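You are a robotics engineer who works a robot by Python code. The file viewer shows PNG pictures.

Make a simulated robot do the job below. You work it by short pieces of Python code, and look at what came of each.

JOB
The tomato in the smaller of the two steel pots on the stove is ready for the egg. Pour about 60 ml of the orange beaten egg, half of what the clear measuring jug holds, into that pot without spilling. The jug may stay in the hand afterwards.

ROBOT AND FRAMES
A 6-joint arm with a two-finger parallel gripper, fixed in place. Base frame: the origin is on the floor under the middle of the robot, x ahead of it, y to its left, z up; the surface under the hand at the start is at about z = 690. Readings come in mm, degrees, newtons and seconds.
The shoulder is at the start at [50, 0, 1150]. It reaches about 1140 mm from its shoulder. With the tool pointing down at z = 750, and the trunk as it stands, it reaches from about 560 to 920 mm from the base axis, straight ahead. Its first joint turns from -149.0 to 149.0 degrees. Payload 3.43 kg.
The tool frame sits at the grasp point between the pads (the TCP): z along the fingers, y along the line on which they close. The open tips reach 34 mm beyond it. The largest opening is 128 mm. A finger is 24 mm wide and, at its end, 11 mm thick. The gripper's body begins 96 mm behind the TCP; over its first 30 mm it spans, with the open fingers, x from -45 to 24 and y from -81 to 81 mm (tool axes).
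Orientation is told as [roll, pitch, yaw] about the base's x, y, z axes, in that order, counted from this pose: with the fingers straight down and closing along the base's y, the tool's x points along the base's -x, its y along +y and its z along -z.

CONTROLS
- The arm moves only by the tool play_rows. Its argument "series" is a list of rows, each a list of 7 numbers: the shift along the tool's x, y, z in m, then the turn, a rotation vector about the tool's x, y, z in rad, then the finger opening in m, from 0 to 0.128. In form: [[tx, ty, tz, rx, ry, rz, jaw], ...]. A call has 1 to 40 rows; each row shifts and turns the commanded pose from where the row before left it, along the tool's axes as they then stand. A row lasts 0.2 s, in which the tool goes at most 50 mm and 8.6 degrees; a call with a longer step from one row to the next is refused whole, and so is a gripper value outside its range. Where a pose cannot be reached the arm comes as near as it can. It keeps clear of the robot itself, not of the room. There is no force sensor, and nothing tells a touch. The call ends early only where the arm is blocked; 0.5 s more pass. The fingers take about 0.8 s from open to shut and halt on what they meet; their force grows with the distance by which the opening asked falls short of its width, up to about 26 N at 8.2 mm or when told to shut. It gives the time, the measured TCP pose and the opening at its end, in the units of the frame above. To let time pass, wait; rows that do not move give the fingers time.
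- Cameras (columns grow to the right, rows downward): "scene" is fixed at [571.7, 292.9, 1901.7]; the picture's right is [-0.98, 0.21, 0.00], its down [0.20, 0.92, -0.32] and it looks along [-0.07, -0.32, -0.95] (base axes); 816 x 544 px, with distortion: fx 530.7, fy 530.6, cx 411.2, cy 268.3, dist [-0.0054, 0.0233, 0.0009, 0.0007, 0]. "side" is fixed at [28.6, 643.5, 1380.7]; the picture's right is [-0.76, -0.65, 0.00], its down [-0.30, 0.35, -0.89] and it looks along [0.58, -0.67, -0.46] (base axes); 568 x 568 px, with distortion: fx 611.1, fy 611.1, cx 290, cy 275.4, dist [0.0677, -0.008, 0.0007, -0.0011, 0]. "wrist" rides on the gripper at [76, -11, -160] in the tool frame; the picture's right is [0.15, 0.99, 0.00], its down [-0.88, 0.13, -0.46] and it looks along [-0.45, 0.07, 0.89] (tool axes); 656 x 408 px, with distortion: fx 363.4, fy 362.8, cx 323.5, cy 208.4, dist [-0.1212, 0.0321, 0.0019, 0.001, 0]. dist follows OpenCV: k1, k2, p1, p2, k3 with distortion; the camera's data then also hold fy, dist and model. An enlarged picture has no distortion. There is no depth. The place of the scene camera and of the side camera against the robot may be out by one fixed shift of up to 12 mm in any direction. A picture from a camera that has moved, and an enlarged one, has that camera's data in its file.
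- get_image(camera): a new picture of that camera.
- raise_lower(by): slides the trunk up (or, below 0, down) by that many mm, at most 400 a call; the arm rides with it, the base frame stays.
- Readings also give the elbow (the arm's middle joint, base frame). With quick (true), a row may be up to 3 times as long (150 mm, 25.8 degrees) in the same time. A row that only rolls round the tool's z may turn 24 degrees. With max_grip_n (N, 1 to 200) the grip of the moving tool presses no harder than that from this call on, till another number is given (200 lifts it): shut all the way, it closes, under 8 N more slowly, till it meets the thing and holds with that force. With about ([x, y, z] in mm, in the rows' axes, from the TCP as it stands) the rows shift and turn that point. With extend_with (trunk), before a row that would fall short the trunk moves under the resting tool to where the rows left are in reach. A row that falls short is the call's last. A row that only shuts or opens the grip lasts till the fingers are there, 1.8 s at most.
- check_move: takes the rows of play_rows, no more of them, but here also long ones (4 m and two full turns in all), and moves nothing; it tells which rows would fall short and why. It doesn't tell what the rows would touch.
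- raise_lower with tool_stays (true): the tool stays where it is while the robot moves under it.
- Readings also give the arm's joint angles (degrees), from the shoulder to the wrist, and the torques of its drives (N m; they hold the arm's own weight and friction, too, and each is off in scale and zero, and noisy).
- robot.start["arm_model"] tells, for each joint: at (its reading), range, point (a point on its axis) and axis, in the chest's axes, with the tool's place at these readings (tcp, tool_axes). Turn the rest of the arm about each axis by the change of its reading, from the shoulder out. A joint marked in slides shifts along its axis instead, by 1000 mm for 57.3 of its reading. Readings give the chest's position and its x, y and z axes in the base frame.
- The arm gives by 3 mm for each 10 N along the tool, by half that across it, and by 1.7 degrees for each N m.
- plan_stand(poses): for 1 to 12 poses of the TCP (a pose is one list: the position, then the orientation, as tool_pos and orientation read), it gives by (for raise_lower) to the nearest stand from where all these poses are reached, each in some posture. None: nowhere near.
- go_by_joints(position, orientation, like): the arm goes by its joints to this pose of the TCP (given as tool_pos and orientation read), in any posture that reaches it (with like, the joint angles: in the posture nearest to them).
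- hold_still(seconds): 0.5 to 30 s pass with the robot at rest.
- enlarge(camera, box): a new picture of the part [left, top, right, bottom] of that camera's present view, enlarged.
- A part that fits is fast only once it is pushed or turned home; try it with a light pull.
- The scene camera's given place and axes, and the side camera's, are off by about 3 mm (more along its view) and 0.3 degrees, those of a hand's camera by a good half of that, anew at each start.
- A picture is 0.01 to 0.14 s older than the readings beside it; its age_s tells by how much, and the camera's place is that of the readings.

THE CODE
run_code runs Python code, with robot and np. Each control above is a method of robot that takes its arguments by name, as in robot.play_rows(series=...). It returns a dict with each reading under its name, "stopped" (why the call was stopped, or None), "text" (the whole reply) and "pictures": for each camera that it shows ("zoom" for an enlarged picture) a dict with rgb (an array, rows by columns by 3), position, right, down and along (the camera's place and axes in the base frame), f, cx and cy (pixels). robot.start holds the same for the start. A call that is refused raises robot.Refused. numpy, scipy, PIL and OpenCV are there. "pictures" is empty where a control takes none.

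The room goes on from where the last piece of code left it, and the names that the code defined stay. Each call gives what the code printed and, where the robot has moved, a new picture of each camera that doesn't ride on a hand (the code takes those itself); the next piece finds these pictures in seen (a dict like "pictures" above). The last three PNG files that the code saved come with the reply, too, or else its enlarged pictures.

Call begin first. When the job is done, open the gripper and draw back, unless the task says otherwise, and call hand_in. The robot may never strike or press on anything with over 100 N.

Request:
begin()

```text
The code runs in /workdir/runs/start0.
clock: 0.0
tool_pos: [722.5, -391.1, 1161.5]
orientation: [0.0, 0.0, 0.0]
finger_gap: 128.2
joint angles: [30.2, 108.4, 0.0, 17.2, 0.0, -108.4, -30.2]
joint torques: [-0.51, 22.93, -0.48, 9.69, -0.28, -0.02, -0.01]
elbow: [640.4, -342.4, 1377.2]
trunk travel left (down, up): [-625.0, 85.0]
chest position: [-0.1, 0.4, 1151.2]
chest axes: [[1.0, -0.0002, 0.0001], [0.0002, 1.0, 0.0], [-0.0001, 0.0, 1.0]]
at 0 s; pictures: scene, side
```

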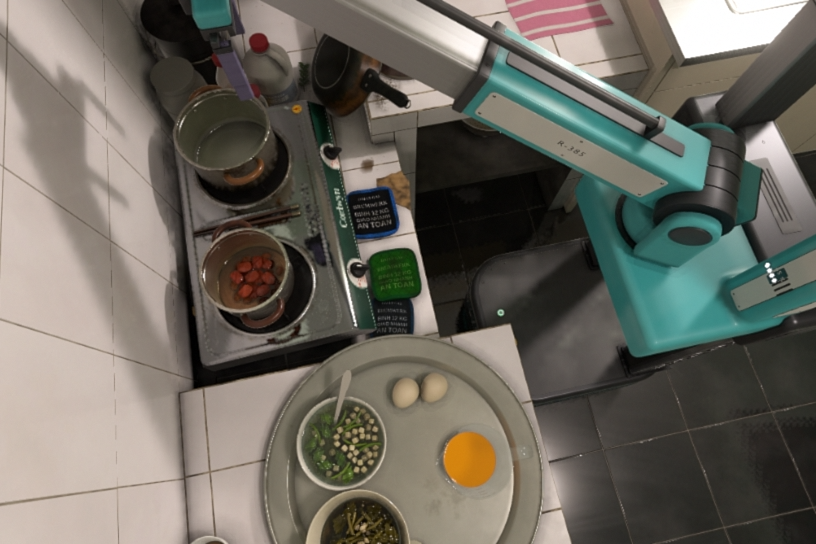

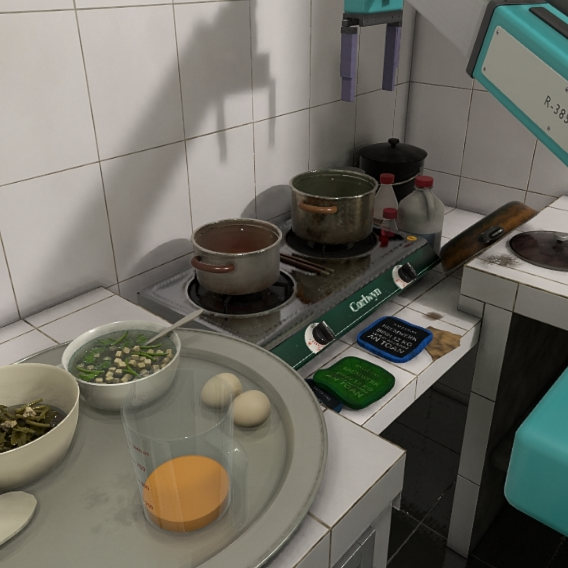

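```python
import json
for k,v in robot.start.items():
    if k not in ('pictures',): print(k, v)
for k,p in robot.start['pictures'].items():
    print(k, {a:b for a,b in p.items() if a!='rgb'})
from PIL import Image
r=robot.enlarge(camera='side', box=[90,350,290,550]); Image.fromarray(r['pictures']['zoom']['rgb']).save('a.png'); zs=r['pictures']['zoom']; print({a:b for a,b in zs.items() if a!='rgb'}, zs['rgb'].shape)
r=robot.enlarge(camera='scene', box=[410,400,540,520]); Image.fromarray(r['pictures']['zoom']['rgb']).save('b.png'); zc=r['pictures']['zoom']; print({a:b for a,b in zc.items() if a!='rgb'}, zc['rgb'].shape)
r=robot.get_image(camera='wrist'); Image.fromarray(r['pictures']['wrist']['rgb']).save('c.png'); print({a:b for a,b in r['pictures']['wrist'].items() if a!='rgb'})
```

```text
stopped None
text clock: 0.0
tool_pos: [722.5, -391.1, 1161.5]
orientation: [0.0, 0.0, 0.0]
finger_gap: 128.2
joint angles: [30.2, 108.4, 0.0, 17.2, 0.0, -108.4, -30.2]
joint torques: [-0.51, 22.93, -0.48, 9.69, -0.28, -0.02, -0.01]
elbow: [640.4, -342.4, 1377.2]
trunk travel left (down, up): [-625.0, 85.0]
chest position: [-0.1, 0.4, 1151.2]
chest axes: [[1.0, -0.0002, 0.0001], [0.0002, 1.0, 0.0], [-0.0001, 0.0, 1.0]]
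clock 0.0
tool_pos [722.5, -391.1, 1161.5]
orientation [0.0, 0.0, 0.0]
finger_gap 128.2
joint angles [30.2, 108.4, 0.0, 17.2, 0.0, -108.4, -30.2]
joint torques [-0.51, 22.93, -0.48, 9.69, -0.28, -0.02, -0.01]
elbow [640.4, -342.4, 1377.2]
trunk travel left (down, up) [-625.0, 85.0]
chest position [-0.1, 0.4, 1151.2]
chest axes [[1.0, -0.0002, 0.0001], [0.0002, 1.0, 0.0], [-0.0001, 0.0, 1.0]]
arm_model {'at': [30.23, 108.39, 0.0, 17.19, 0.0, -108.39, -30.21], 'range': [[-147.0, 147.0], [38.0, 138.0], [0.0, 0.0], [0.0, 22.0], [-164.0, 164.0], [-115.0, 115.0], [-172.0, 172.0]], 'point': [[50.1, 0.0, -129.8], [50.1, 0.0, 0.2], [378.1, -191.1, 126.3], [640.5, -344.0, 227.2], [640.5, -344.0, 227.2], [722.5, -391.8, 258.8], [722.5, -391.8, 193.8]], 'axis': [[-0.0001, 0.0, -1.0], [-0.5034, -0.864, 0.0], [0.0, 0.0, 0.0], [0.82, -0.4777, 0.3153], [0.82, -0.4777, 0.3153], [-0.5034, -0.864, 0.0001], [-0.0001, 0.0, -1.0]], 'slides': [False, False, False, True, False, False, False], 'tcp': [722.5, -391.8, 12.8], 'tool_axes': [[-1.0, 0.0003, 0.0001], [0.0003, 1.0, 0.0], [-0.0001, 0.0, -1.0]]}
scene {'position': array([ 571.7,  292.9, 1901.7]), 'right': array([-0.9768,  0.214 ,  0.    ]), 'down': array([ 0.2025,  0.9247, -0.3225]), 'along': array([-0.069 , -0.315 , -0.9466]), 'f': 530.7, 'cx': 411.2, 'cy': 268.3, 'fy': 530.6, 'dist': array([-0.0054,  0.0233,  0.0009,  0.0007,  0.    ]), 'model': 'radial', 'age_s': 0.086}
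wrist {'position': array([ 646.4, -404.5, 1322. ]), 'right': array([-1.460e-01,  9.893e-01,  9.000e-04]), 'down': array([0.8803, 0.1294, 0.4565]), 'along': array([ 0.4516,  0.0674, -0.8897]), 'f': 363.4, 'cx': 323.5, 'cy': 208.4, 'fy': 362.8, 'dist': array([-0.1212,  0.0321,  0.0019,  0.001 ,  0.    ]), 'model': 'radial', 'age_s': 0.075}
side {'position': array([  28.6,  643.5, 1380.7]), 'right': array([-0.757 , -0.6534,  0.    ]), 'down': array([-0.3012,  0.3489, -0.8874]), 'along': array([ 0.5798, -0.6718, -0.4609]), 'f': 611.1, 'cx': 290.0, 'cy': 275.4, 'fy': 611.1, 'dist': array([ 0.0677, -0.008 ,  0.0007, -0.0011,  0.    ]), 'model': 'radial', 'age_s': 0.08}
{'position': array([  28.6,  643.5, 1380.7]), 'right': array([-0.757 , -0.6534,  0.    ]), 'down': array([-0.3012,  0.3489, -0.8874]), 'along': array([ 0.5798, -0.6718, -0.4609]), 'f': 1750.4, 'cx': 567.4, 'cy': -209.8, 'age_s': 0.08} (568, 568, 3)
{'position': array([ 571.7,  292.9, 1901.7]), 'right': array([-0.9768,  0.214 ,  0.    ]), 'down': array([ 0.2025,  0.9247, -0.3225]), 'along': array([-0.069 , -0.315 , -0.9466]), 'f': 2399.9, 'cx': 119.8, 'cy': -595.4, 'age_s': 0.086} (542, 816, 3)
{'position': array([ 646.4, -404.5, 1322. ]), 'right': array([-1.460e-01,  9.893e-01,  9.000e-04]), 'down': array([0.8803, 0.1294, 0.4565]), 'along': array([ 0.4516,  0.0674, -0.8897]), 'f': 363.4, 'cx': 323.5, 'cy': 208.4, 'fy': 362.8, 'dist': array([-0.1212,  0.0321,  0.0019,  0.001 ,  0.    ]), 'model': 'radial', 'age_s': 0.075}
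at 0 s; pictures: a.png, b.png, c.png
```

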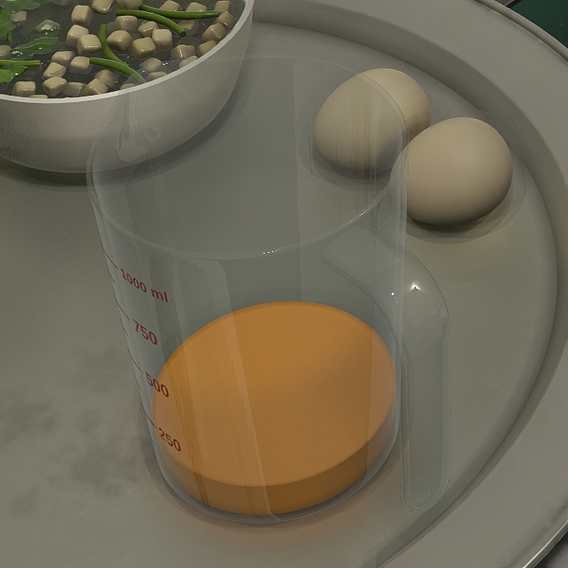

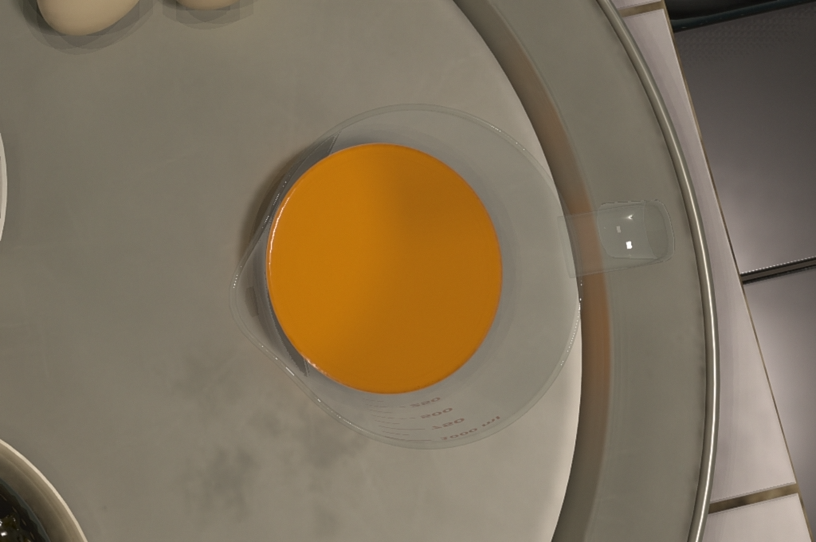

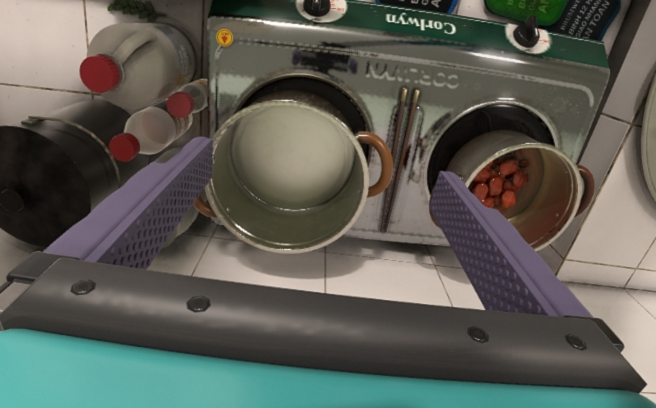

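```python
import cv2
from scipy.spatial.transform import Rotation as Rot
from scipy.optimize import least_squares
def ray(p,u,v):
    K=np.array([[p['f'],0,p['cx']],[0,p.get('fy',p['f']),p['cy']],[0,0,1.]])
    d=np.array(p.get('dist',np.zeros(5)),float)
    x,y=cv2.undistortPointsIter(np.array([[[u,v]]],float),K,d,None,None,(3,50,1e-9))[0,0]
    w=np.array(p['along'])+x*np.array(p['right'])+y*np.array(p['down'])
    return np.array(p['position'],float),w/np.linalg.norm(w)
def proj(p,X):
    X=np.atleast_2d(X)-np.array(p['position'])
    c=np.stack([X@np.array(p['right']),X@np.array(p['down']),X@np.array(p['along'])],1)
    K=np.array([[p['f'],0,p['cx']],[0,p.get('fy',p['f']),p['cy']],[0,0,1.]])
    d=np.array(p.get('dist',np.zeros(5)),float)
    return cv2.projectPoints(c,np.zeros(3),np.zeros(3),K,d)[0][:,0]
def onz(p,u,v,z):
    o,w=ray(p,u,v); return o+w*(z-o[2])/w[2]
def tri(obs):
    A=np.zeros((3,3));b=np.zeros(3);rs=[]
    for p,u,v in obs:
        o,w=ray(p,u,v);M=np.eye(3)-np.outer(w,w);A+=M;b+=M@o;rs.append((o,M))
    X=np.linalg.solve(A,b)
    return X,[round(float(np.linalg.norm(M@(X-o))),1) for o,M in rs]
def zoom(cam,box,fn=None):
    z=robot.enlarge(camera=cam,box=box)['pictures']['zoom']
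    if fn: Image.fromarray(z['rgb']).save(fn)
    return z
np.set_printoptions(precision=2,suppress=True)
S0=robot.start['pictures']
ps=zoom('side',[170,190,310,330],'a.png')
pc=zoom('scene',[180,210,340,345],'b.png')
from PIL import ImageEnhance
im=zs['rgb'].astype(float)
im2=np.clip((im-60)*2.8,0,255).astype(np.uint8)
Image.fromarray(im2).resize((1136,1136),Image.LANCZOS).save('c.png')
print(tri([(zs,274,393),(zc,385,268)]))
print(tri([(zs,416,288),(zc,629,230)]))
```

```text
(array([463.94, 330.46, 830.78]), [5.0, 5.0])
(array([378.87, 330.94, 939.67]), [7.7, 7.7])
at 0 s; pictures: a.png, b.png, c.png
```

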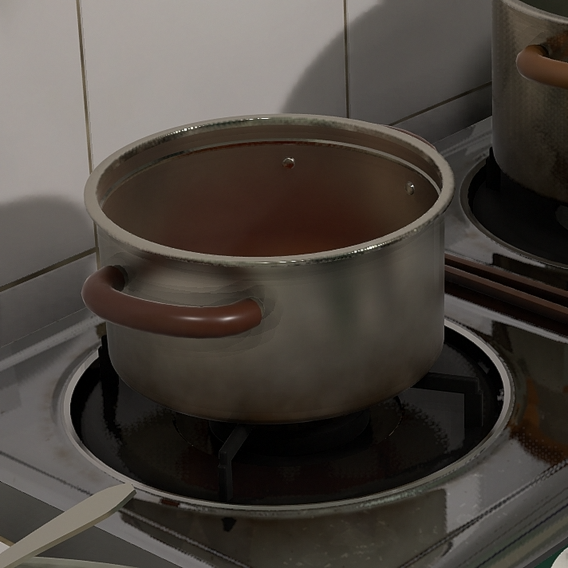

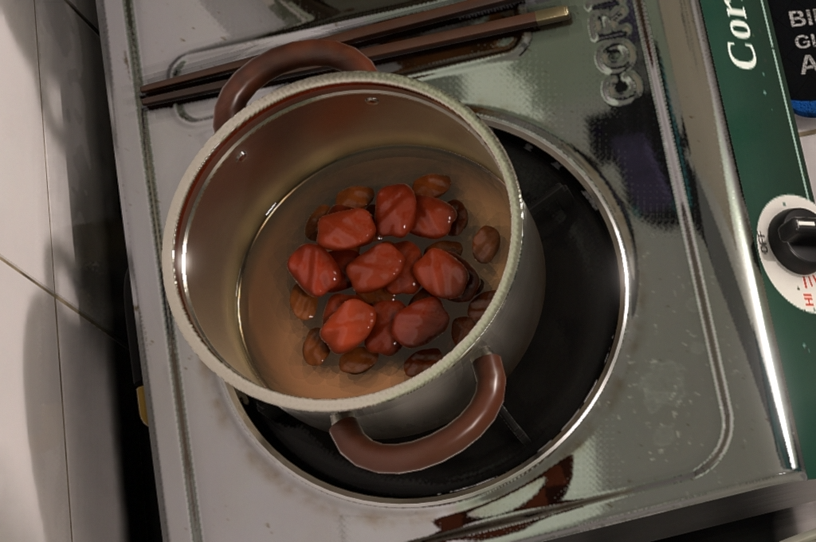

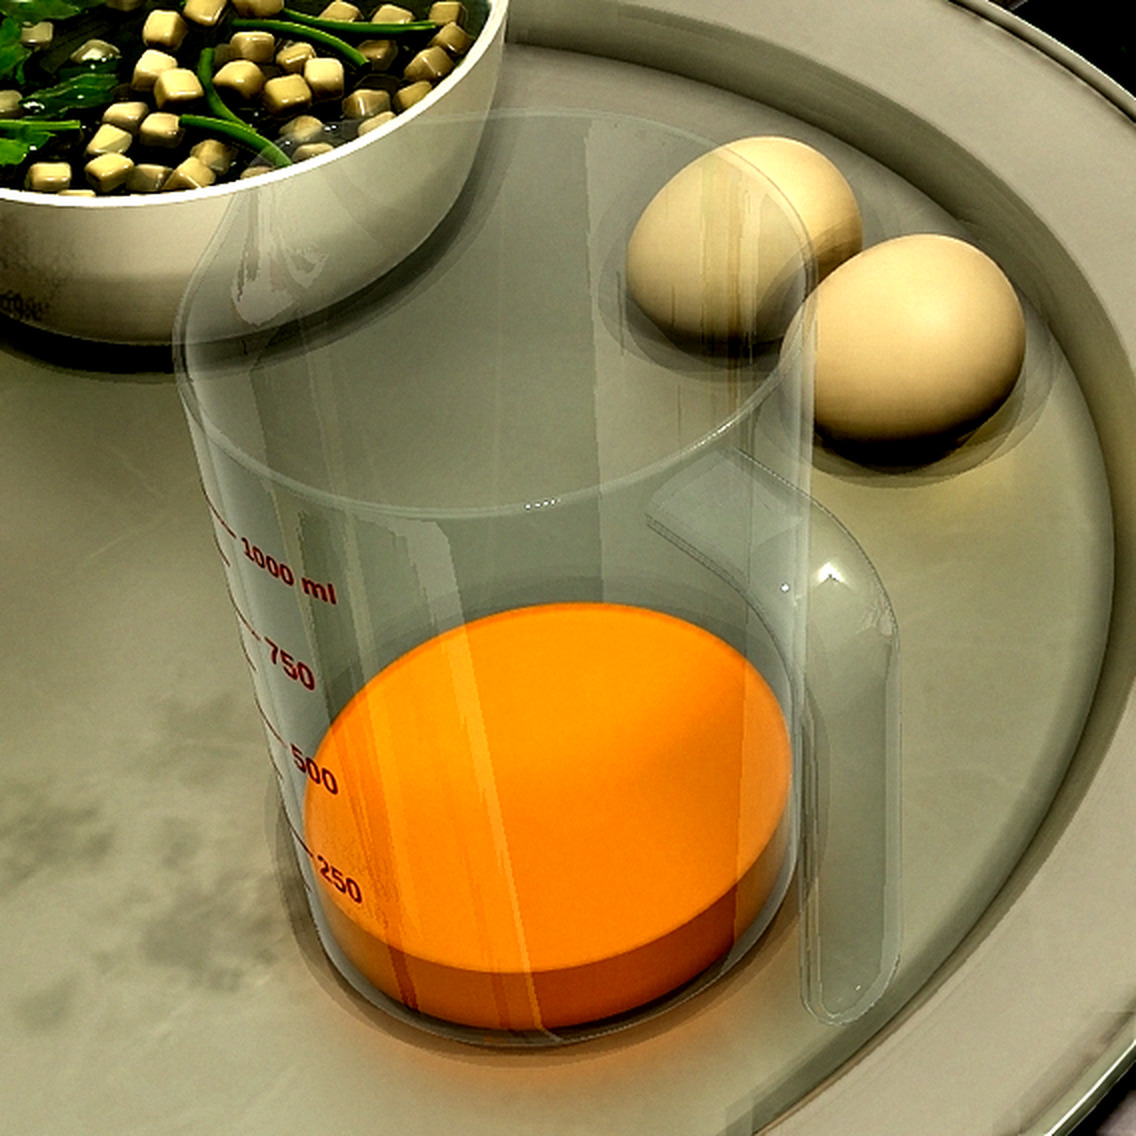

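```python
R0=np.diag([-1.,1,-1])
def Rof(o): return Rot.from_euler('xyz',o,degrees=True).as_matrix()@R0
def oof(R): return Rot.from_matrix(R@R0.T).as_euler('xyz',degrees=True)
st={'r':robot.start,'jaw':0.128}
def upd(r,pr=True):
    st['r']=r
    if pr: print('t',r['clock'],'pos',r['tool_pos'],'ori',r['orientation'],'gap',r['finger_gap'],'q',r['joint angles'],'chest',r['chest position'][2],'stopped',r['stopped'])
    return r
def cur(): return np.array(st['r']['tool_pos'],float),Rof(st['r']['orientation'])
def rows_from(poses,p,R,jaw):
    rows=[]
    for p2,R2 in poses:
        rows.append([*(R.T@(p2-p)/1000),*Rot.from_matrix(R.T@R2).as_rotvec(),jaw]); p,R=p2,R2
    return [[float(x) for x in r] for r in rows]
def interp(p,R,p2,R2,mm=30,deg=5,ease=True,nmin=1):
    rv=Rot.from_matrix(R.T@R2).as_rotvec()
    n=max(np.linalg.norm(p2-p)/mm,np.degrees(np.linalg.norm(rv))/deg)
    n=max(nmin,int(np.ceil(n*(1.58 if ease else 1))))
    s=np.arange(1,n+1)/n
    if ease: s=(1-np.cos(np.pi*s))/2
    return [(p+(p2-p)*t,R@Rot.from_rotvec(rv*t).as_matrix()) for t in s]
def play(rows,pr=True,**kw):
    for i in range(0,len(rows),40):
        r=upd(robot.play_rows(series=rows[i:i+40],**kw),pr)
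        if r['stopped']: print(r['text']); break
    return r
def move(pos,ori=None,mm=35,deg=6,jaw=None,pr=True,**kw):
    p,R=cur()
    R2=R if ori is None else (ori if np.shape(ori)==(3,3) else Rof(ori))
    if jaw is not None: st['jaw']=jaw
    rows=rows_from(interp(p,R,np.array(pos,float),R2,mm,deg),p,R,st['jaw'])
    return play(rows,pr,**kw)
def ik(p,R,zs):
    W=np.array(p)-246*R[:,2]; d=W-np.array([50,0,zs]); L=np.linalg.norm(d); a=d/L
    az=np.arctan2(a[1],a[0]); el=np.arcsin(a[2])
    up=np.array([-np.sin(el)*np.cos(az),-np.sin(el)*np.sin(az),np.cos(el)]); left=np.cross(up,a)
    z=R[:,2]; q6=-np.arccos(np.clip(a@z,-1,1))
    q5=np.arctan2(z@left,-z@up)
    ax=Rot.from_rotvec(a*q5).apply(left)
    q7=np.arctan2(np.cross(ax,R[:,1])@z,ax@R[:,1])
    return np.array([-np.degrees(az),90+np.degrees(el),L,np.degrees(q5),np.degrees(q6),np.degrees(q7)])
print(ik(*cur(),1151.2))
def wrist(fn=None):
    w=robot.get_image(camera='wrist')['pictures']['wrist']
    if fn: Image.fromarray(w['rgb']).save(fn)
    return w
upd(robot.raise_lower(by=80))
for P in ([760,-100,1120],[600,150,1150],[520,330,1130]): print(P,ik(np.array(P),R0,1231))
move([760,-100,1120],[0,0,0])
W1=wrist('a.png')
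```

```text
[  30.18  108.23  819.09    0.   -108.23  -30.18]
t 1.3 pos [721.3, -391.6, 1241.2] ori [0.0, 0.0, 0.0] gap 128.2 q [30.2, 108.4, 0.0, 17.2, 0.0, -108.5, -30.2] chest 1228.9 stopped None
[760, -100, 1120] [   8.02  100.66  729.61    0.   -100.66   -8.02]
[600, 150, 1150] [ -15.26  106.14  593.49    0.   -106.14   15.26]
[520, 330, 1130] [ -35.07  104.17  592.3    -0.   -104.17   35.07]
t 2.8 pos [732.7, -327.5, 1213.8] ori [-0.1, 0.0, -0.1] gap 128.2 q [25.5, 107.0, 0.0, 15.5, -0.1, -107.0, -25.5] chest 1228.9 stopped None
at 3 s; pictures: scene, side, a.png
```

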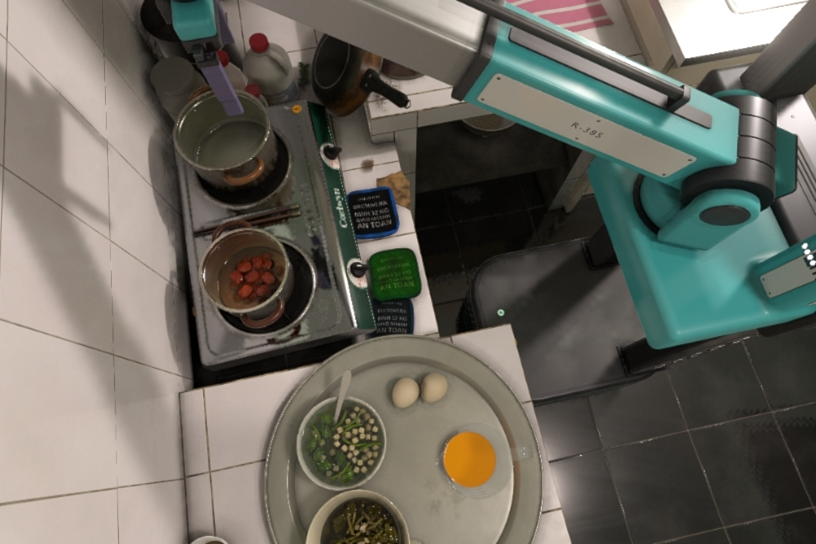

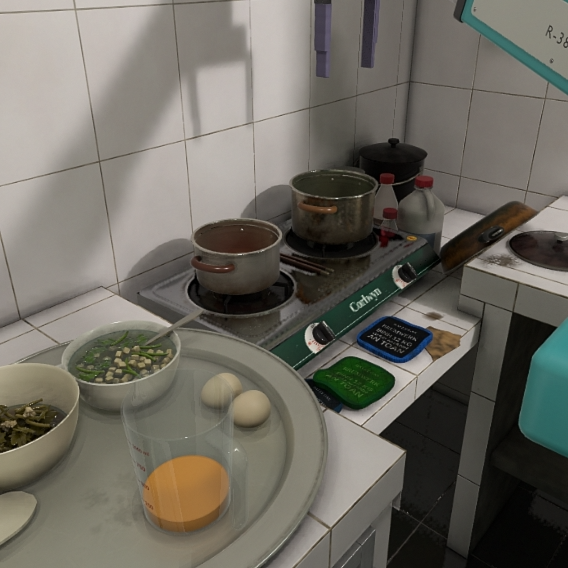

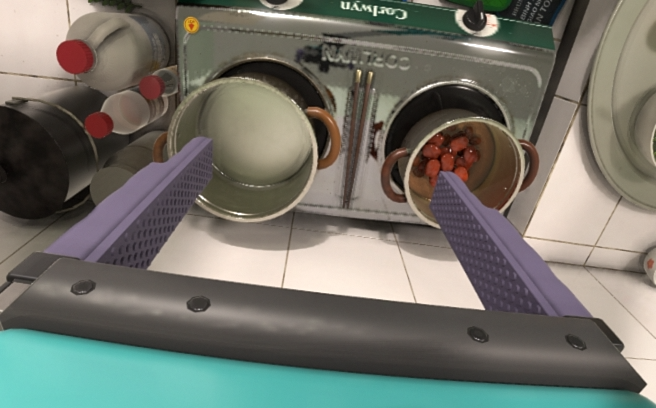

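```python
print(st['r']['text']); print(st['r'].keys())
p,R=cur()
rows=rows_from(interp(p,R,np.array([760,-100,1120.]),R0,35,6),p,R,.128)
print(robot.check_move(series=rows)['text'])
```

```text
clock: 2.8
tool_pos: [732.7, -327.5, 1213.8]
orientation: [-0.1, 0.0, -0.1]
finger_gap: 128.2
joint angles: [25.5, 107.0, 0.0, 15.5, -0.1, -107.0, -25.5]
joint torques: [-0.88, 23.1, -1.06, 7.56, -0.01, -0.1, -0.03]
elbow: [643.8, -287.0, 1428.2]
out of reach, approached as far as the arm can: row 5 (row 5: the arm would meet the robot's body; short by 8.0 mm and 0.0 degrees)
joints allow a turn about the tool's z of: [0.0, -140.0]
trunk travel left (down, up): [-705.0, 5.0]
chest position: [0.2, -0.1, 1228.9]
chest axes: [[1.0, -0.0002, 0.0001], [0.0002, 1.0, 0.0002], [-0.0001, -0.0002, 1.0]]
dict_keys(['stopped', 'text', 'clock', 'tool_pos', 'orientation', 'finger_gap', 'joint angles', 'joint torques', 'elbow', 'out of reach, approached as far as the arm can', "joints allow a turn about the tool's z of", 'trunk travel left (down, up)', 'chest position', 'chest axes', 'pictures'])
would fall short: row 1, 2, 3, 4, 5, 6, 7, 8, 9, 10, 11, 12 (row 1: the arm would meet the robot's body; short by 3.0 mm and 0.0 degrees; another posture of the arm reaches the last pose; with extend_with the robot looks for a place from which the rows are in reach)
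at 3 s; pictures: scene, side
```

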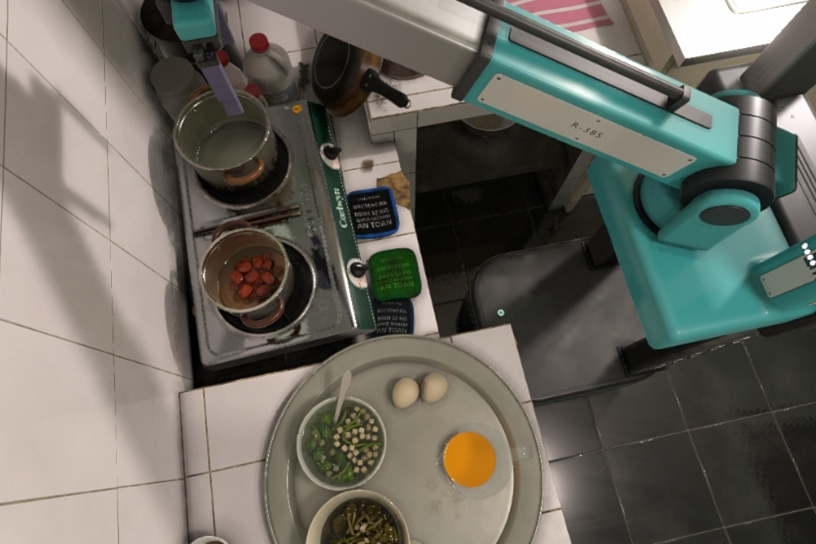

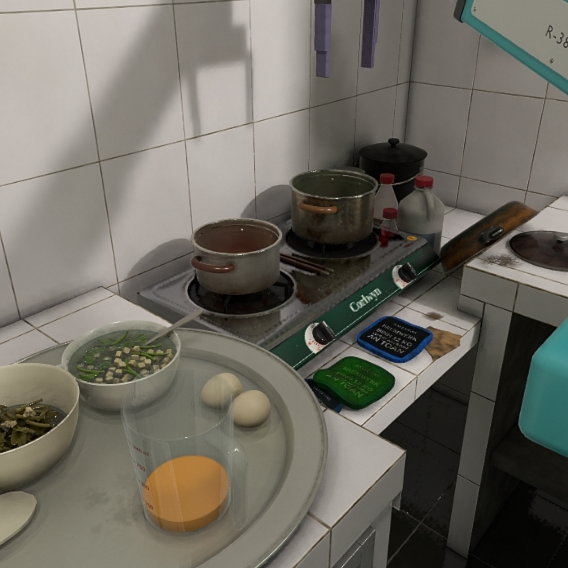

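```python
def fk(q,zs):
    q1,q2,L,q5,q6,q7=q
    az=-np.radians(q1); el=np.radians(q2-90)
    a=np.array([np.cos(el)*np.cos(az),np.cos(el)*np.sin(az),np.sin(el)])
    up=np.array([-np.sin(el)*np.cos(az),-np.sin(el)*np.sin(az),np.cos(el)]); left=np.cross(up,a)
    ax=Rot.from_rotvec(a*np.radians(q5)).apply(left)
    z=Rot.from_rotvec(-ax*np.radians(q6)).apply(a)
    y=Rot.from_rotvec(z*np.radians(q7)).apply(ax)
    R=np.stack([np.cross(y,z),y,z],1)
    return np.array([50,0,zs])+L*a+246*z,R
q=ik(*cur(),1228.9); print(q, fk(q,1228.9)[0], oof(fk(q,1228.9)[1]))
def chk(poses,jaw=None):
    p,R=cur()
    r=robot.check_move(series=rows_from(poses,p,R,st['jaw'] if jaw is None else jaw))
    return r['text']
for q7 in (-25,-10,0,15,30,45,60,90):
    qs=[]
    q1=q.copy(); q1[4]=-80
    qs.append(q1.copy()); q1[5]=q7; qs.append(q1.copy())
    for q6 in np.arange(-84,-115,-2):
        q1[4]=q6; qs.append(q1.copy())
    print(q7, chk([fk(x,1228.9) for x in qs])[:200])
```

```text
[  25.6   106.96  791.44   -0.09 -106.92  -25.53] [ 732.7 -327.5 1213.8] [-0.1  0.  -0.1]
-25 would fall short: row 15, 16, 17, 18 (row 15: the arm would meet the robot's body; short by 8.0 mm and 2.0 degrees; no clear posture reaches the last pose from here; it does with the tool turned by [-
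-10 would fall short: row 13, 14, 15, 16, 17, 18 (row 13: the arm would meet the robot's body; short by 4.0 mm and 1.0 degrees; no clear posture reaches the last pose from here; it does with the tool turn
0 would fall short: row 13, 14, 15, 16, 17, 18 (row 13: the arm would meet the robot's body; short by 6.0 mm and 1.0 degrees; no clear posture reaches the last pose from here; it does with the tool turn
15 would fall short: row 13, 14, 15, 16, 17, 18 (row 13: the arm would meet the robot's body; short by 6.0 mm and 1.0 degrees; no clear posture reaches the last pose from here; it does with the tool turn
30 would fall short: row 14, 15, 16, 17, 18 (row 14: the arm would meet the robot's body; short by 10.0 mm and 2.0 degrees; no clear posture reaches the last pose from here; it does with the tool turned 
45 would fall short: row 18 (row 18: the arm would meet the robot's body; short by 11.0 mm and 2.0 degrees; no clear posture reaches the last pose from here; it does with the tool turned by [13.0, -6.0, 
60 every row is in reach
90 every row is in reach
at 3 s; pictures: scene, side
```

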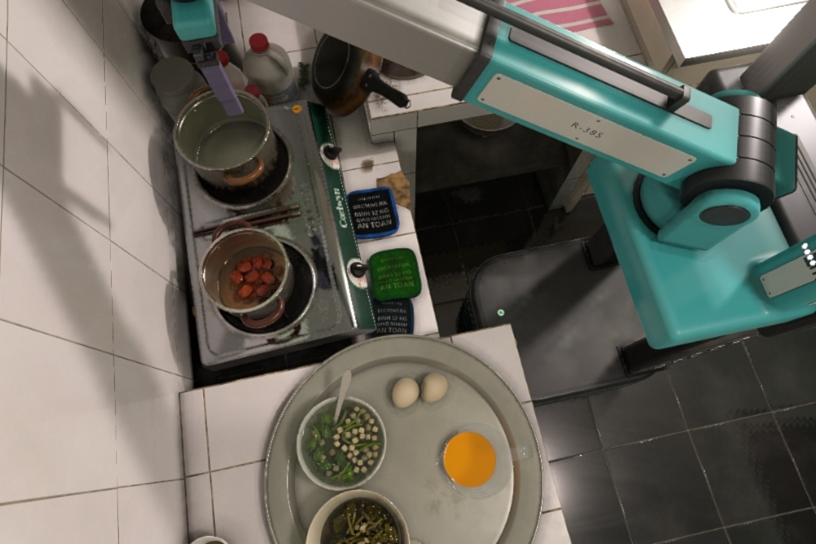

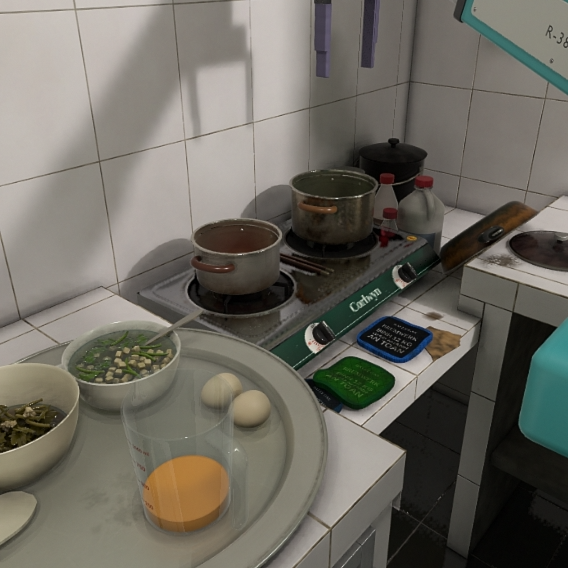

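```python
def play(rows,pr=True,**kw):
    for i in range(0,len(rows),40):
        r=upd(robot.play_rows(series=rows[i:i+40],**kw),pr)
        if r['stopped'] or 'out of reach' in r['text']:
            print(r['text']); raise RuntimeError('short')
    return r
move([733,-327,1120],[0,0,0])
move([740,-100,1110],[0,0,0])
W2=wrist('a.png')
move([620,180,1100],[0,0,0])
W3=wrist('b.png')
move([500,330,1090],[0,0,0])
W4=wrist('c.png')
```

```text
t 4.2 pos [731.3, -328.7, 1121.4] ori [0.0, 0.0, 0.0] gap 128.2 q [25.7, 100.4, 0.0, 14.3, 0.0, -100.4, -25.7] chest 1228.9 stopped None
t 6.8 pos [737.3, -98.0, 1109.9] ori [-0.1, 0.0, 0.0] gap 128.2 q [8.0, 100.4, 0.0, 10.7, -0.1, -100.4, -8.0] chest 1228.9 stopped None
t 9.9 pos [621.3, 179.3, 1102.2] ori [-0.1, 0.0, 0.0] gap 128.2 q [-17.5, 101.2, 0.0, 5.2, -0.1, -101.2, 17.5] chest 1228.9 stopped None
t 12.2 pos [499.6, 330.9, 1088.1] ori [-0.1, -0.1, -0.1] gap 128.2 q [-36.4, 100.8, 0.0, 2.8, -0.1, -100.8, 36.4] chest 1228.9 stopped None
at 12 s; pictures: scene, side, a.png, b.png, c.png
```

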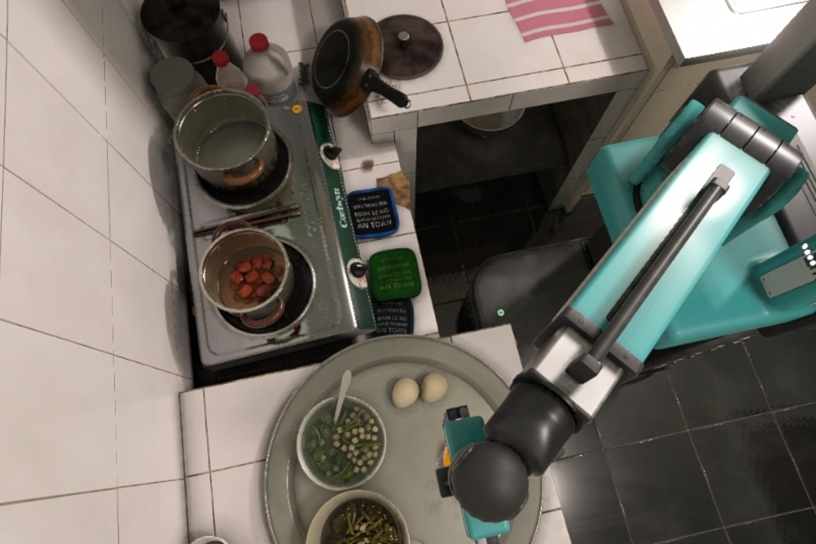

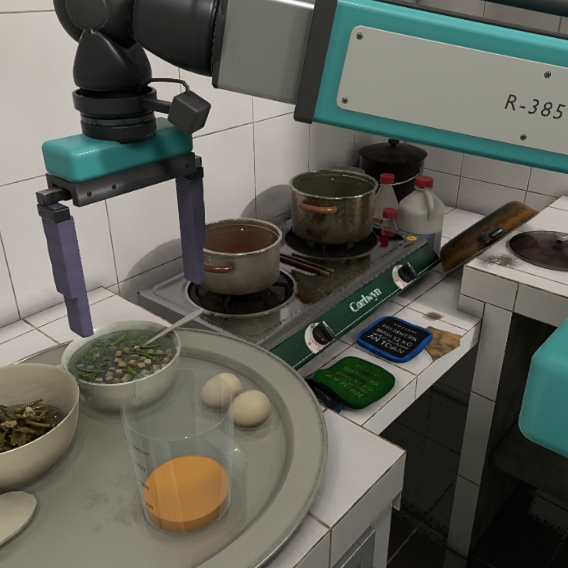

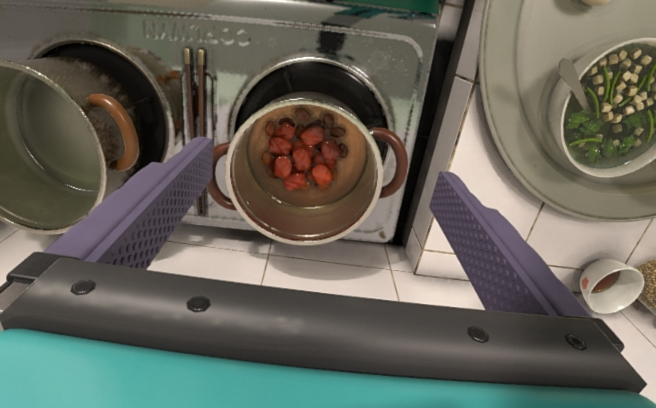

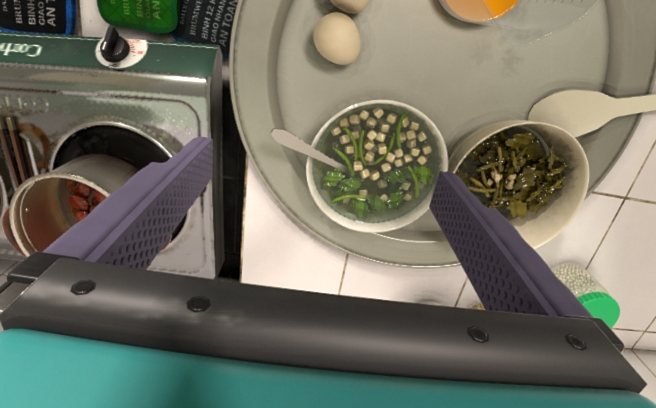

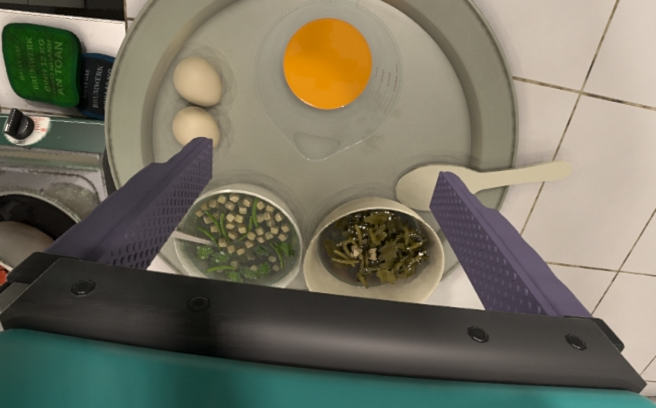

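```python
def enh(z,fn,lo=None,g=2.5,sc=1.5):
    im=z['rgb'].astype(float)
    m=np.median(im,axis=(0,1))
    im2=np.clip((im-m)*g+128,0,255).astype(np.uint8)
    h,w=im2.shape[:2]
    Image.fromarray(im2).resize((int(w*sc),int(h*sc)),Image.LANCZOS).save(fn)
Z4=zoom('wrist',[200,0,460,170]); enh(Z4,'a.png',sc=2)
F4=zoom('side',[20,140,240,360]); P4=cur()
for P,o in (([410,330,1060],[0,20,0]),([420,400,1060],[25,15,0])): print(ik(P,Rof(o),1229))
move([410,330,1060],[0,20,0])
W5=wrist('c.png')
Z5=zoom('wrist',[170,20,490,230]); enh(Z5,'b.png',sc=2)
print(Z4['rgb'].shape,Z5['rgb'].shape)
```

```text
[ -36.61   96.41  556.8    12.73 -112.19   39.8 ]
[-34.69  95.09 522.22  28.76 -91.73  39.78]
t 12.9 pos [479.4, 331.2, 1082.2] ori [0.2, 4.4, 0.1] gap 128.2 q [-36.4, 100.1, 0.0, 2.6, 2.9, -103.5, 37.0] chest 1228.9 stopped None
clock: 12.9
tool_pos: [479.4, 331.2, 1082.2]
orientation: [0.2, 4.4, 0.1]
finger_gap: 128.2
joint angles: [-36.4, 100.1, 0.0, 2.6, 2.9, -103.5, 37.0]
joint torques: [-0.36, 15.97, -0.7, 4.98, 0.04, -0.16, 0.14]
elbow: [419.9, 273.0, 1310.0]
out of reach, approached as far as the arm can: row 3 (row 3: the arm would meet the robot's body; short by 22.0 mm and 5.0 degrees)
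joints allow a turn about the tool's z of: [130.0, 0.0]
trunk travel left (down, up): [-705.0, 5.0]
chest position: [0.1, 0.2, 1228.9]
chest axes: [[1.0, -0.0001, 0.0002], [0.0001, 1.0, -0.0001], [-0.0002, 0.0001, 1.0]]
Traceback (most recent call last):
  File "code7", line 11, in <module>
    move([410,330,1060],[0,20,0])
    ~~~~^^^^^^^^^^^^^^^^^^^^^^^^^
  File "code3", line 33, in move
    return play(rows,pr,**kw)
  File "code6", line 6, in play
    print(r['text']); raise RuntimeError('short')
                      ^^^^^^^^^^^^^^^^^^^^^^^^^^^
RuntimeError: short
at 13 s; pictures: scene, side, a.png
```

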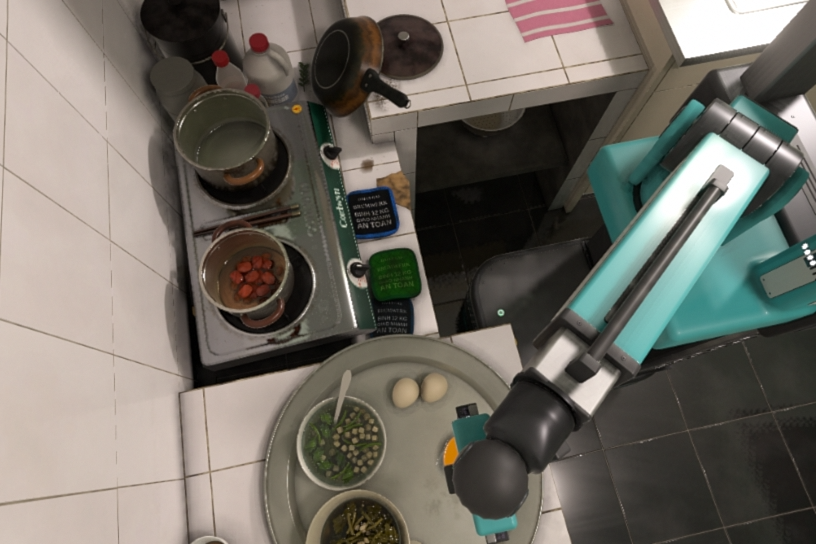

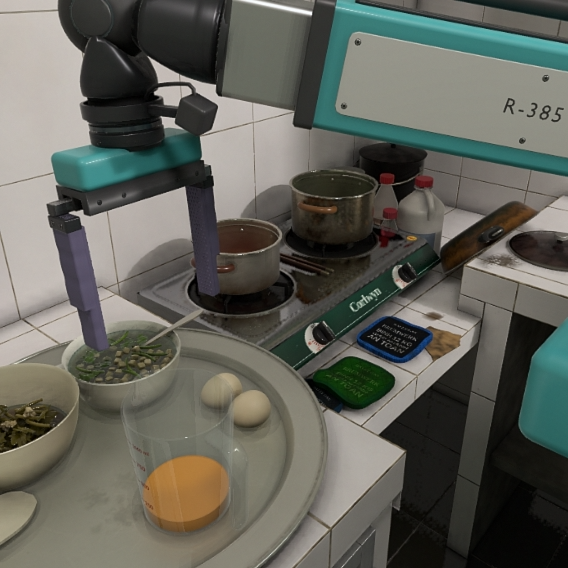

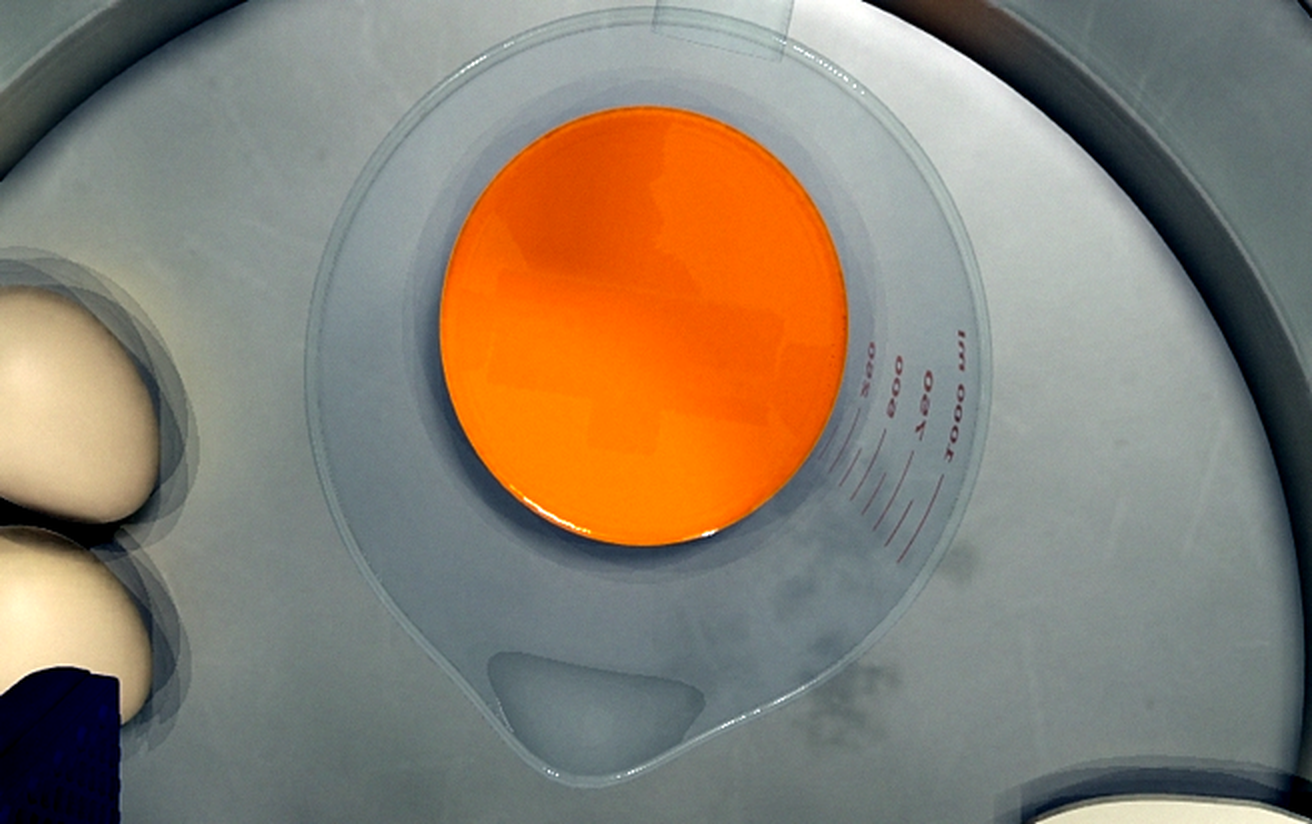

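```python
def plan(pos,ori=None,mm=35,deg=6):
    p,R=cur()
    R2=R if ori is None else (ori if np.shape(ori)==(3,3) else Rof(ori))
    return interp(p,R,np.array(pos,float),R2,mm,deg)
def run(poses,jaw=None,pr=True,check=True,**kw):
    p,R=cur()
    if jaw is not None: st['jaw']=jaw
    if check:
        step=max(1,int(np.ceil(len(poses)/39)))
        t=chk(poses[::-1][::step][::-1])
        if 'every row is in reach' not in t: print(t); raise RuntimeError('check')
    return play(rows_from(poses,p,R,st['jaw']),pr,**kw)
def move(pos,ori=None,mm=35,deg=6,**kw): return run(plan(pos,ori,mm,deg),**kw)
move([490,340,1070],[0,0,0])
print(ik([420,480,1040],Rof([0,0,0]),1229))
move([420,480,1040],[0,0,0])
W5=wrist()
Z5=zoom('wrist',[60,20,360,260]); enh(Z5,'a.png',sc=2)
F5=zoom('side',[0,300,200,500]); P5=cur()
print(ik([560,230,1040],Rof([0,0,-45]),1229))
```

```text
t 13.7 pos [489.2, 341.5, 1072.0] ori [0.0, 0.2, -0.1] gap 128.2 q [-37.7, 99.1, 0.0, 2.5, 0.2, -99.4, 37.8] chest 1228.9 stopped None
[-52.37  95.37 608.73  -0.   -95.37  52.37]
t 15.8 pos [420.4, 478.0, 1042.1] ori [0.0, 0.2, 0.0] gap 128.2 q [-52.1, 95.7, 0.0, 5.1, 0.2, -95.8, 52.2] chest 1228.9 stopped None
[-24.27  95.82 562.36   0.   -95.82  69.27]
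at 16 s; pictures: scene, side, a.png
```

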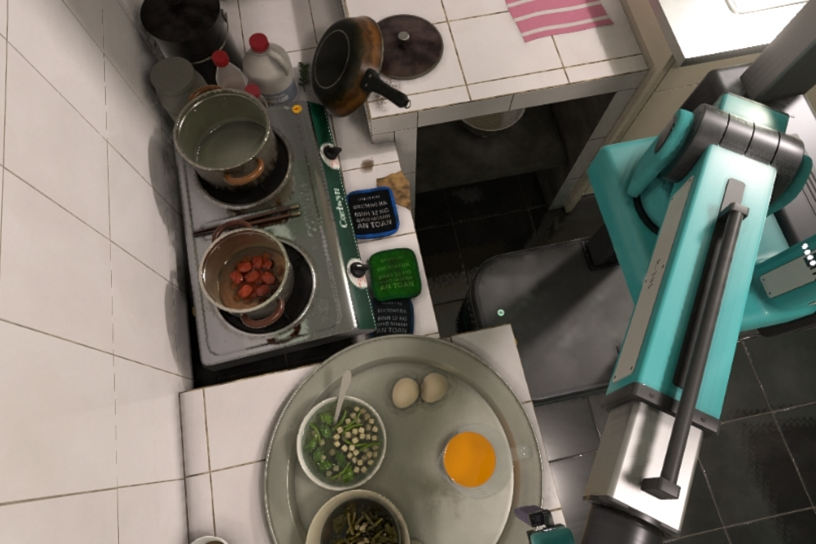

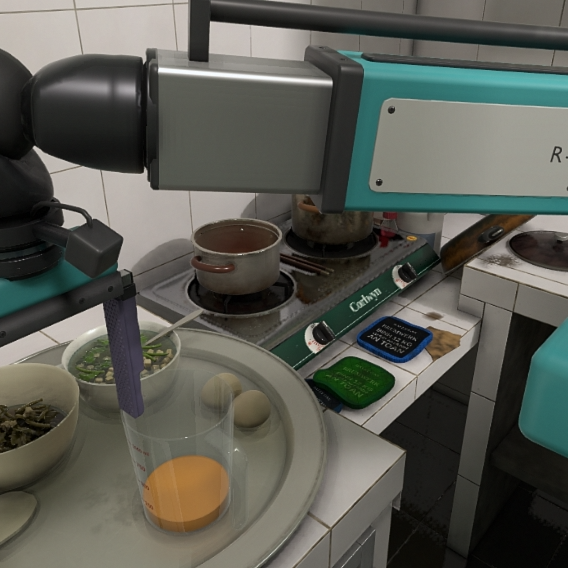

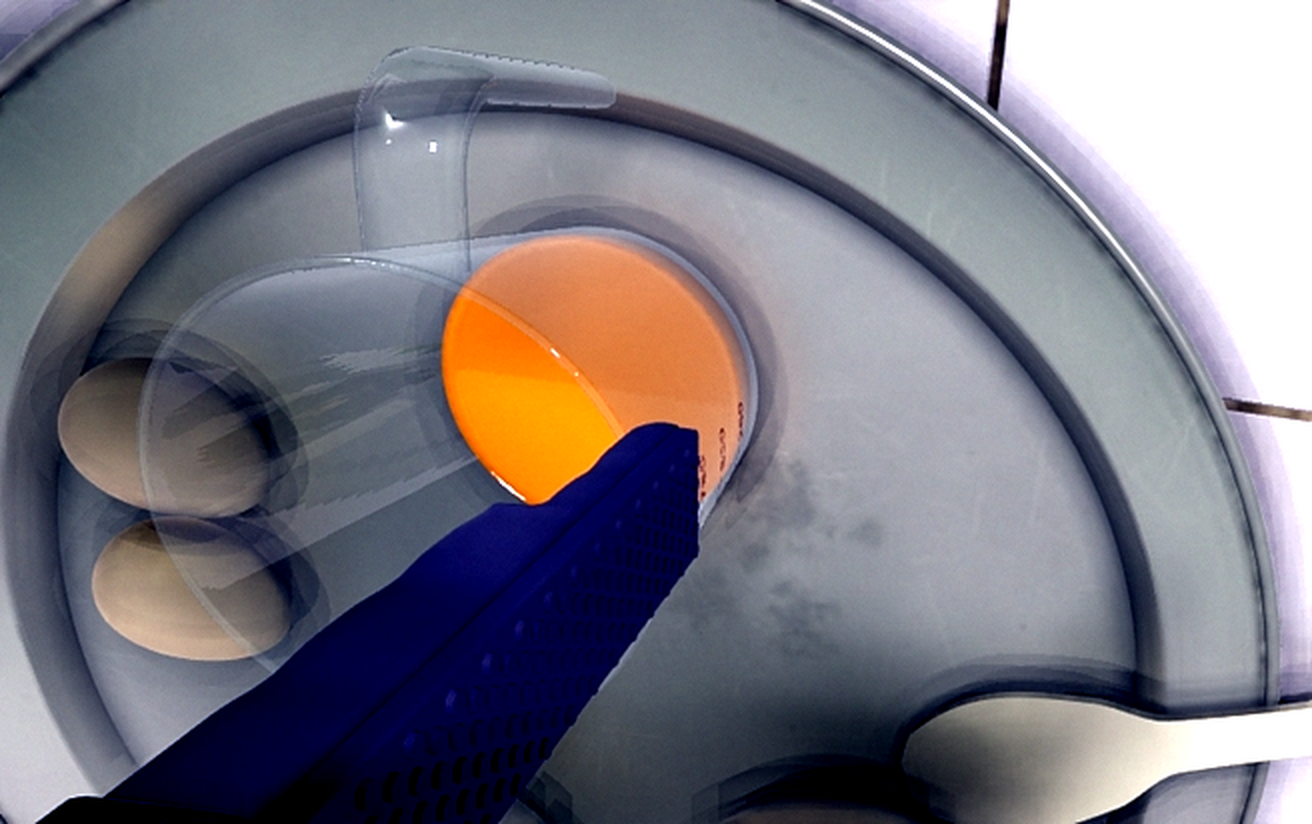

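```python
Rv=Rot.from_euler('x',-15,degrees=True).as_matrix()@Rof([0,0,-90])
print(ik([440,470,1030],Rv,1229))
move([440,480,1050],[0,0,-90],deg=8)
move([440,470,1030],Rv)
W6=wrist('b.png')
Z6=zoom('wrist',[200,20,500,230]); enh(Z6,'a.png',sc=2)
```

```text
[ -53.84   93.34  662.11   -9.11 -105.36  142.35]
t 19.8 pos [438.1, 479.3, 1048.3] ori [0.3, 0.2, -89.8] gap 128.2 q [-51.1, 96.1, 0.0, 5.7, 0.0, -95.8, 140.8] chest 1228.9 stopped None
t 21.1 pos [440.1, 472.6, 1028.9] ori [0.1, -15.2, -90.2] gap 128.2 q [-53.9, 93.3, 0.0, 8.3, -9.3, -105.5, 142.6] chest 1228.9 stopped None
at 21 s; pictures: scene, side, b.png, a.png
```

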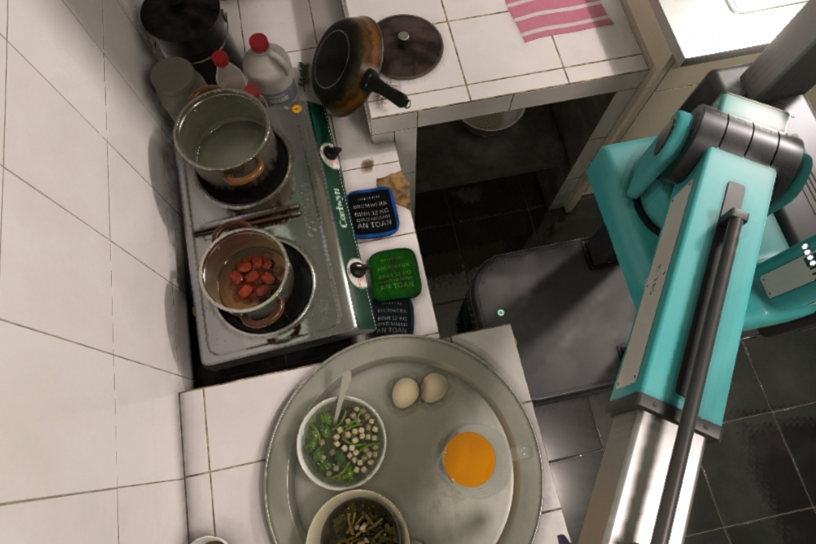

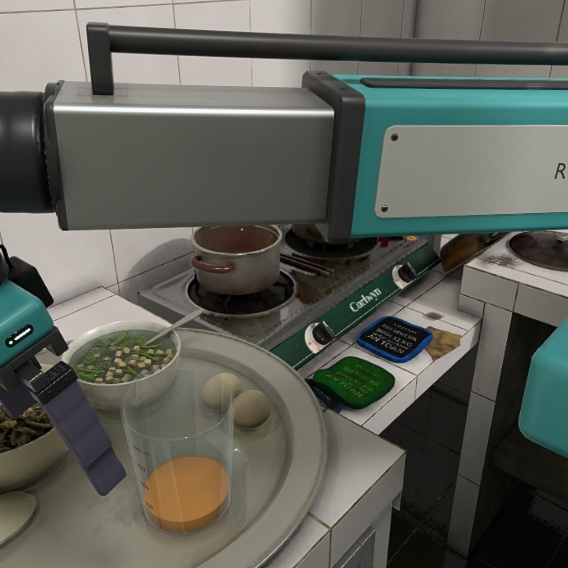

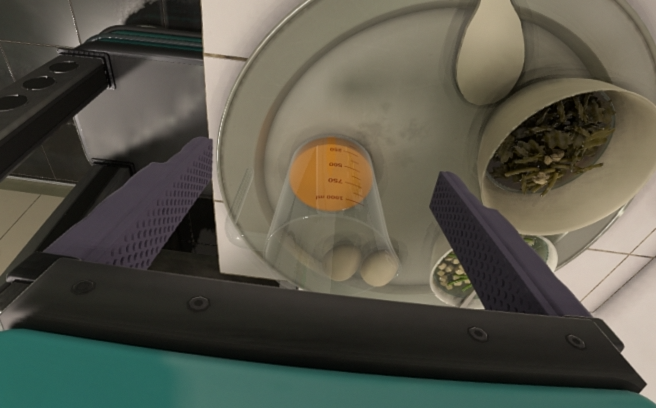

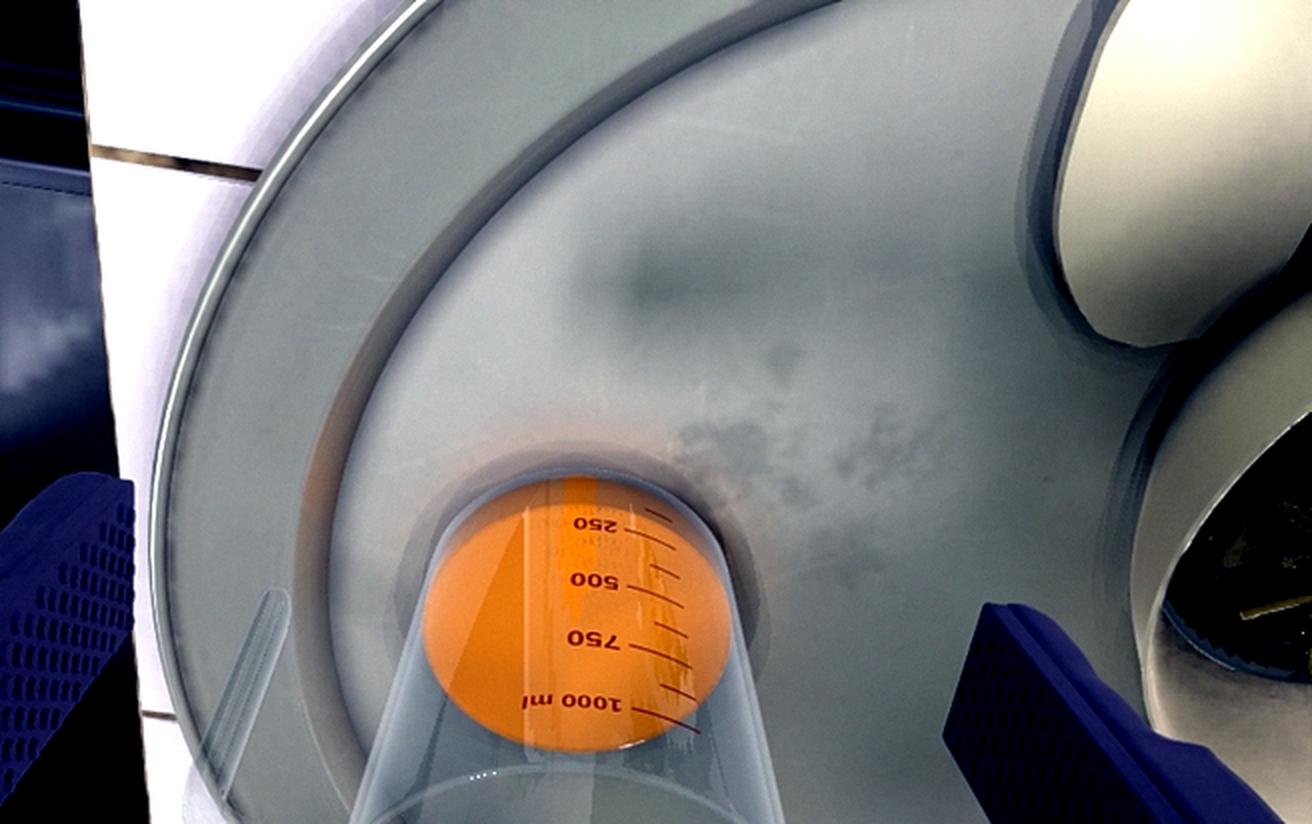

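```python
Z6b=zoom('wrist',[190,120,450,310]); enh(Z6b,'a.png',sc=2,g=3)
Z6c=zoom('wrist',[200,160,320,280]); enh(Z6c,'b.png',sc=2,g=3)
print(Z6b['rgb'].shape,Z6c['rgb'].shape)
F6=zoom('side',[40,380,160,500],'c.png'); P6=cur()
```

```text
(412, 656, 3) (412, 656, 3)
at 21 s; pictures: a.png, b.png, c.png
```

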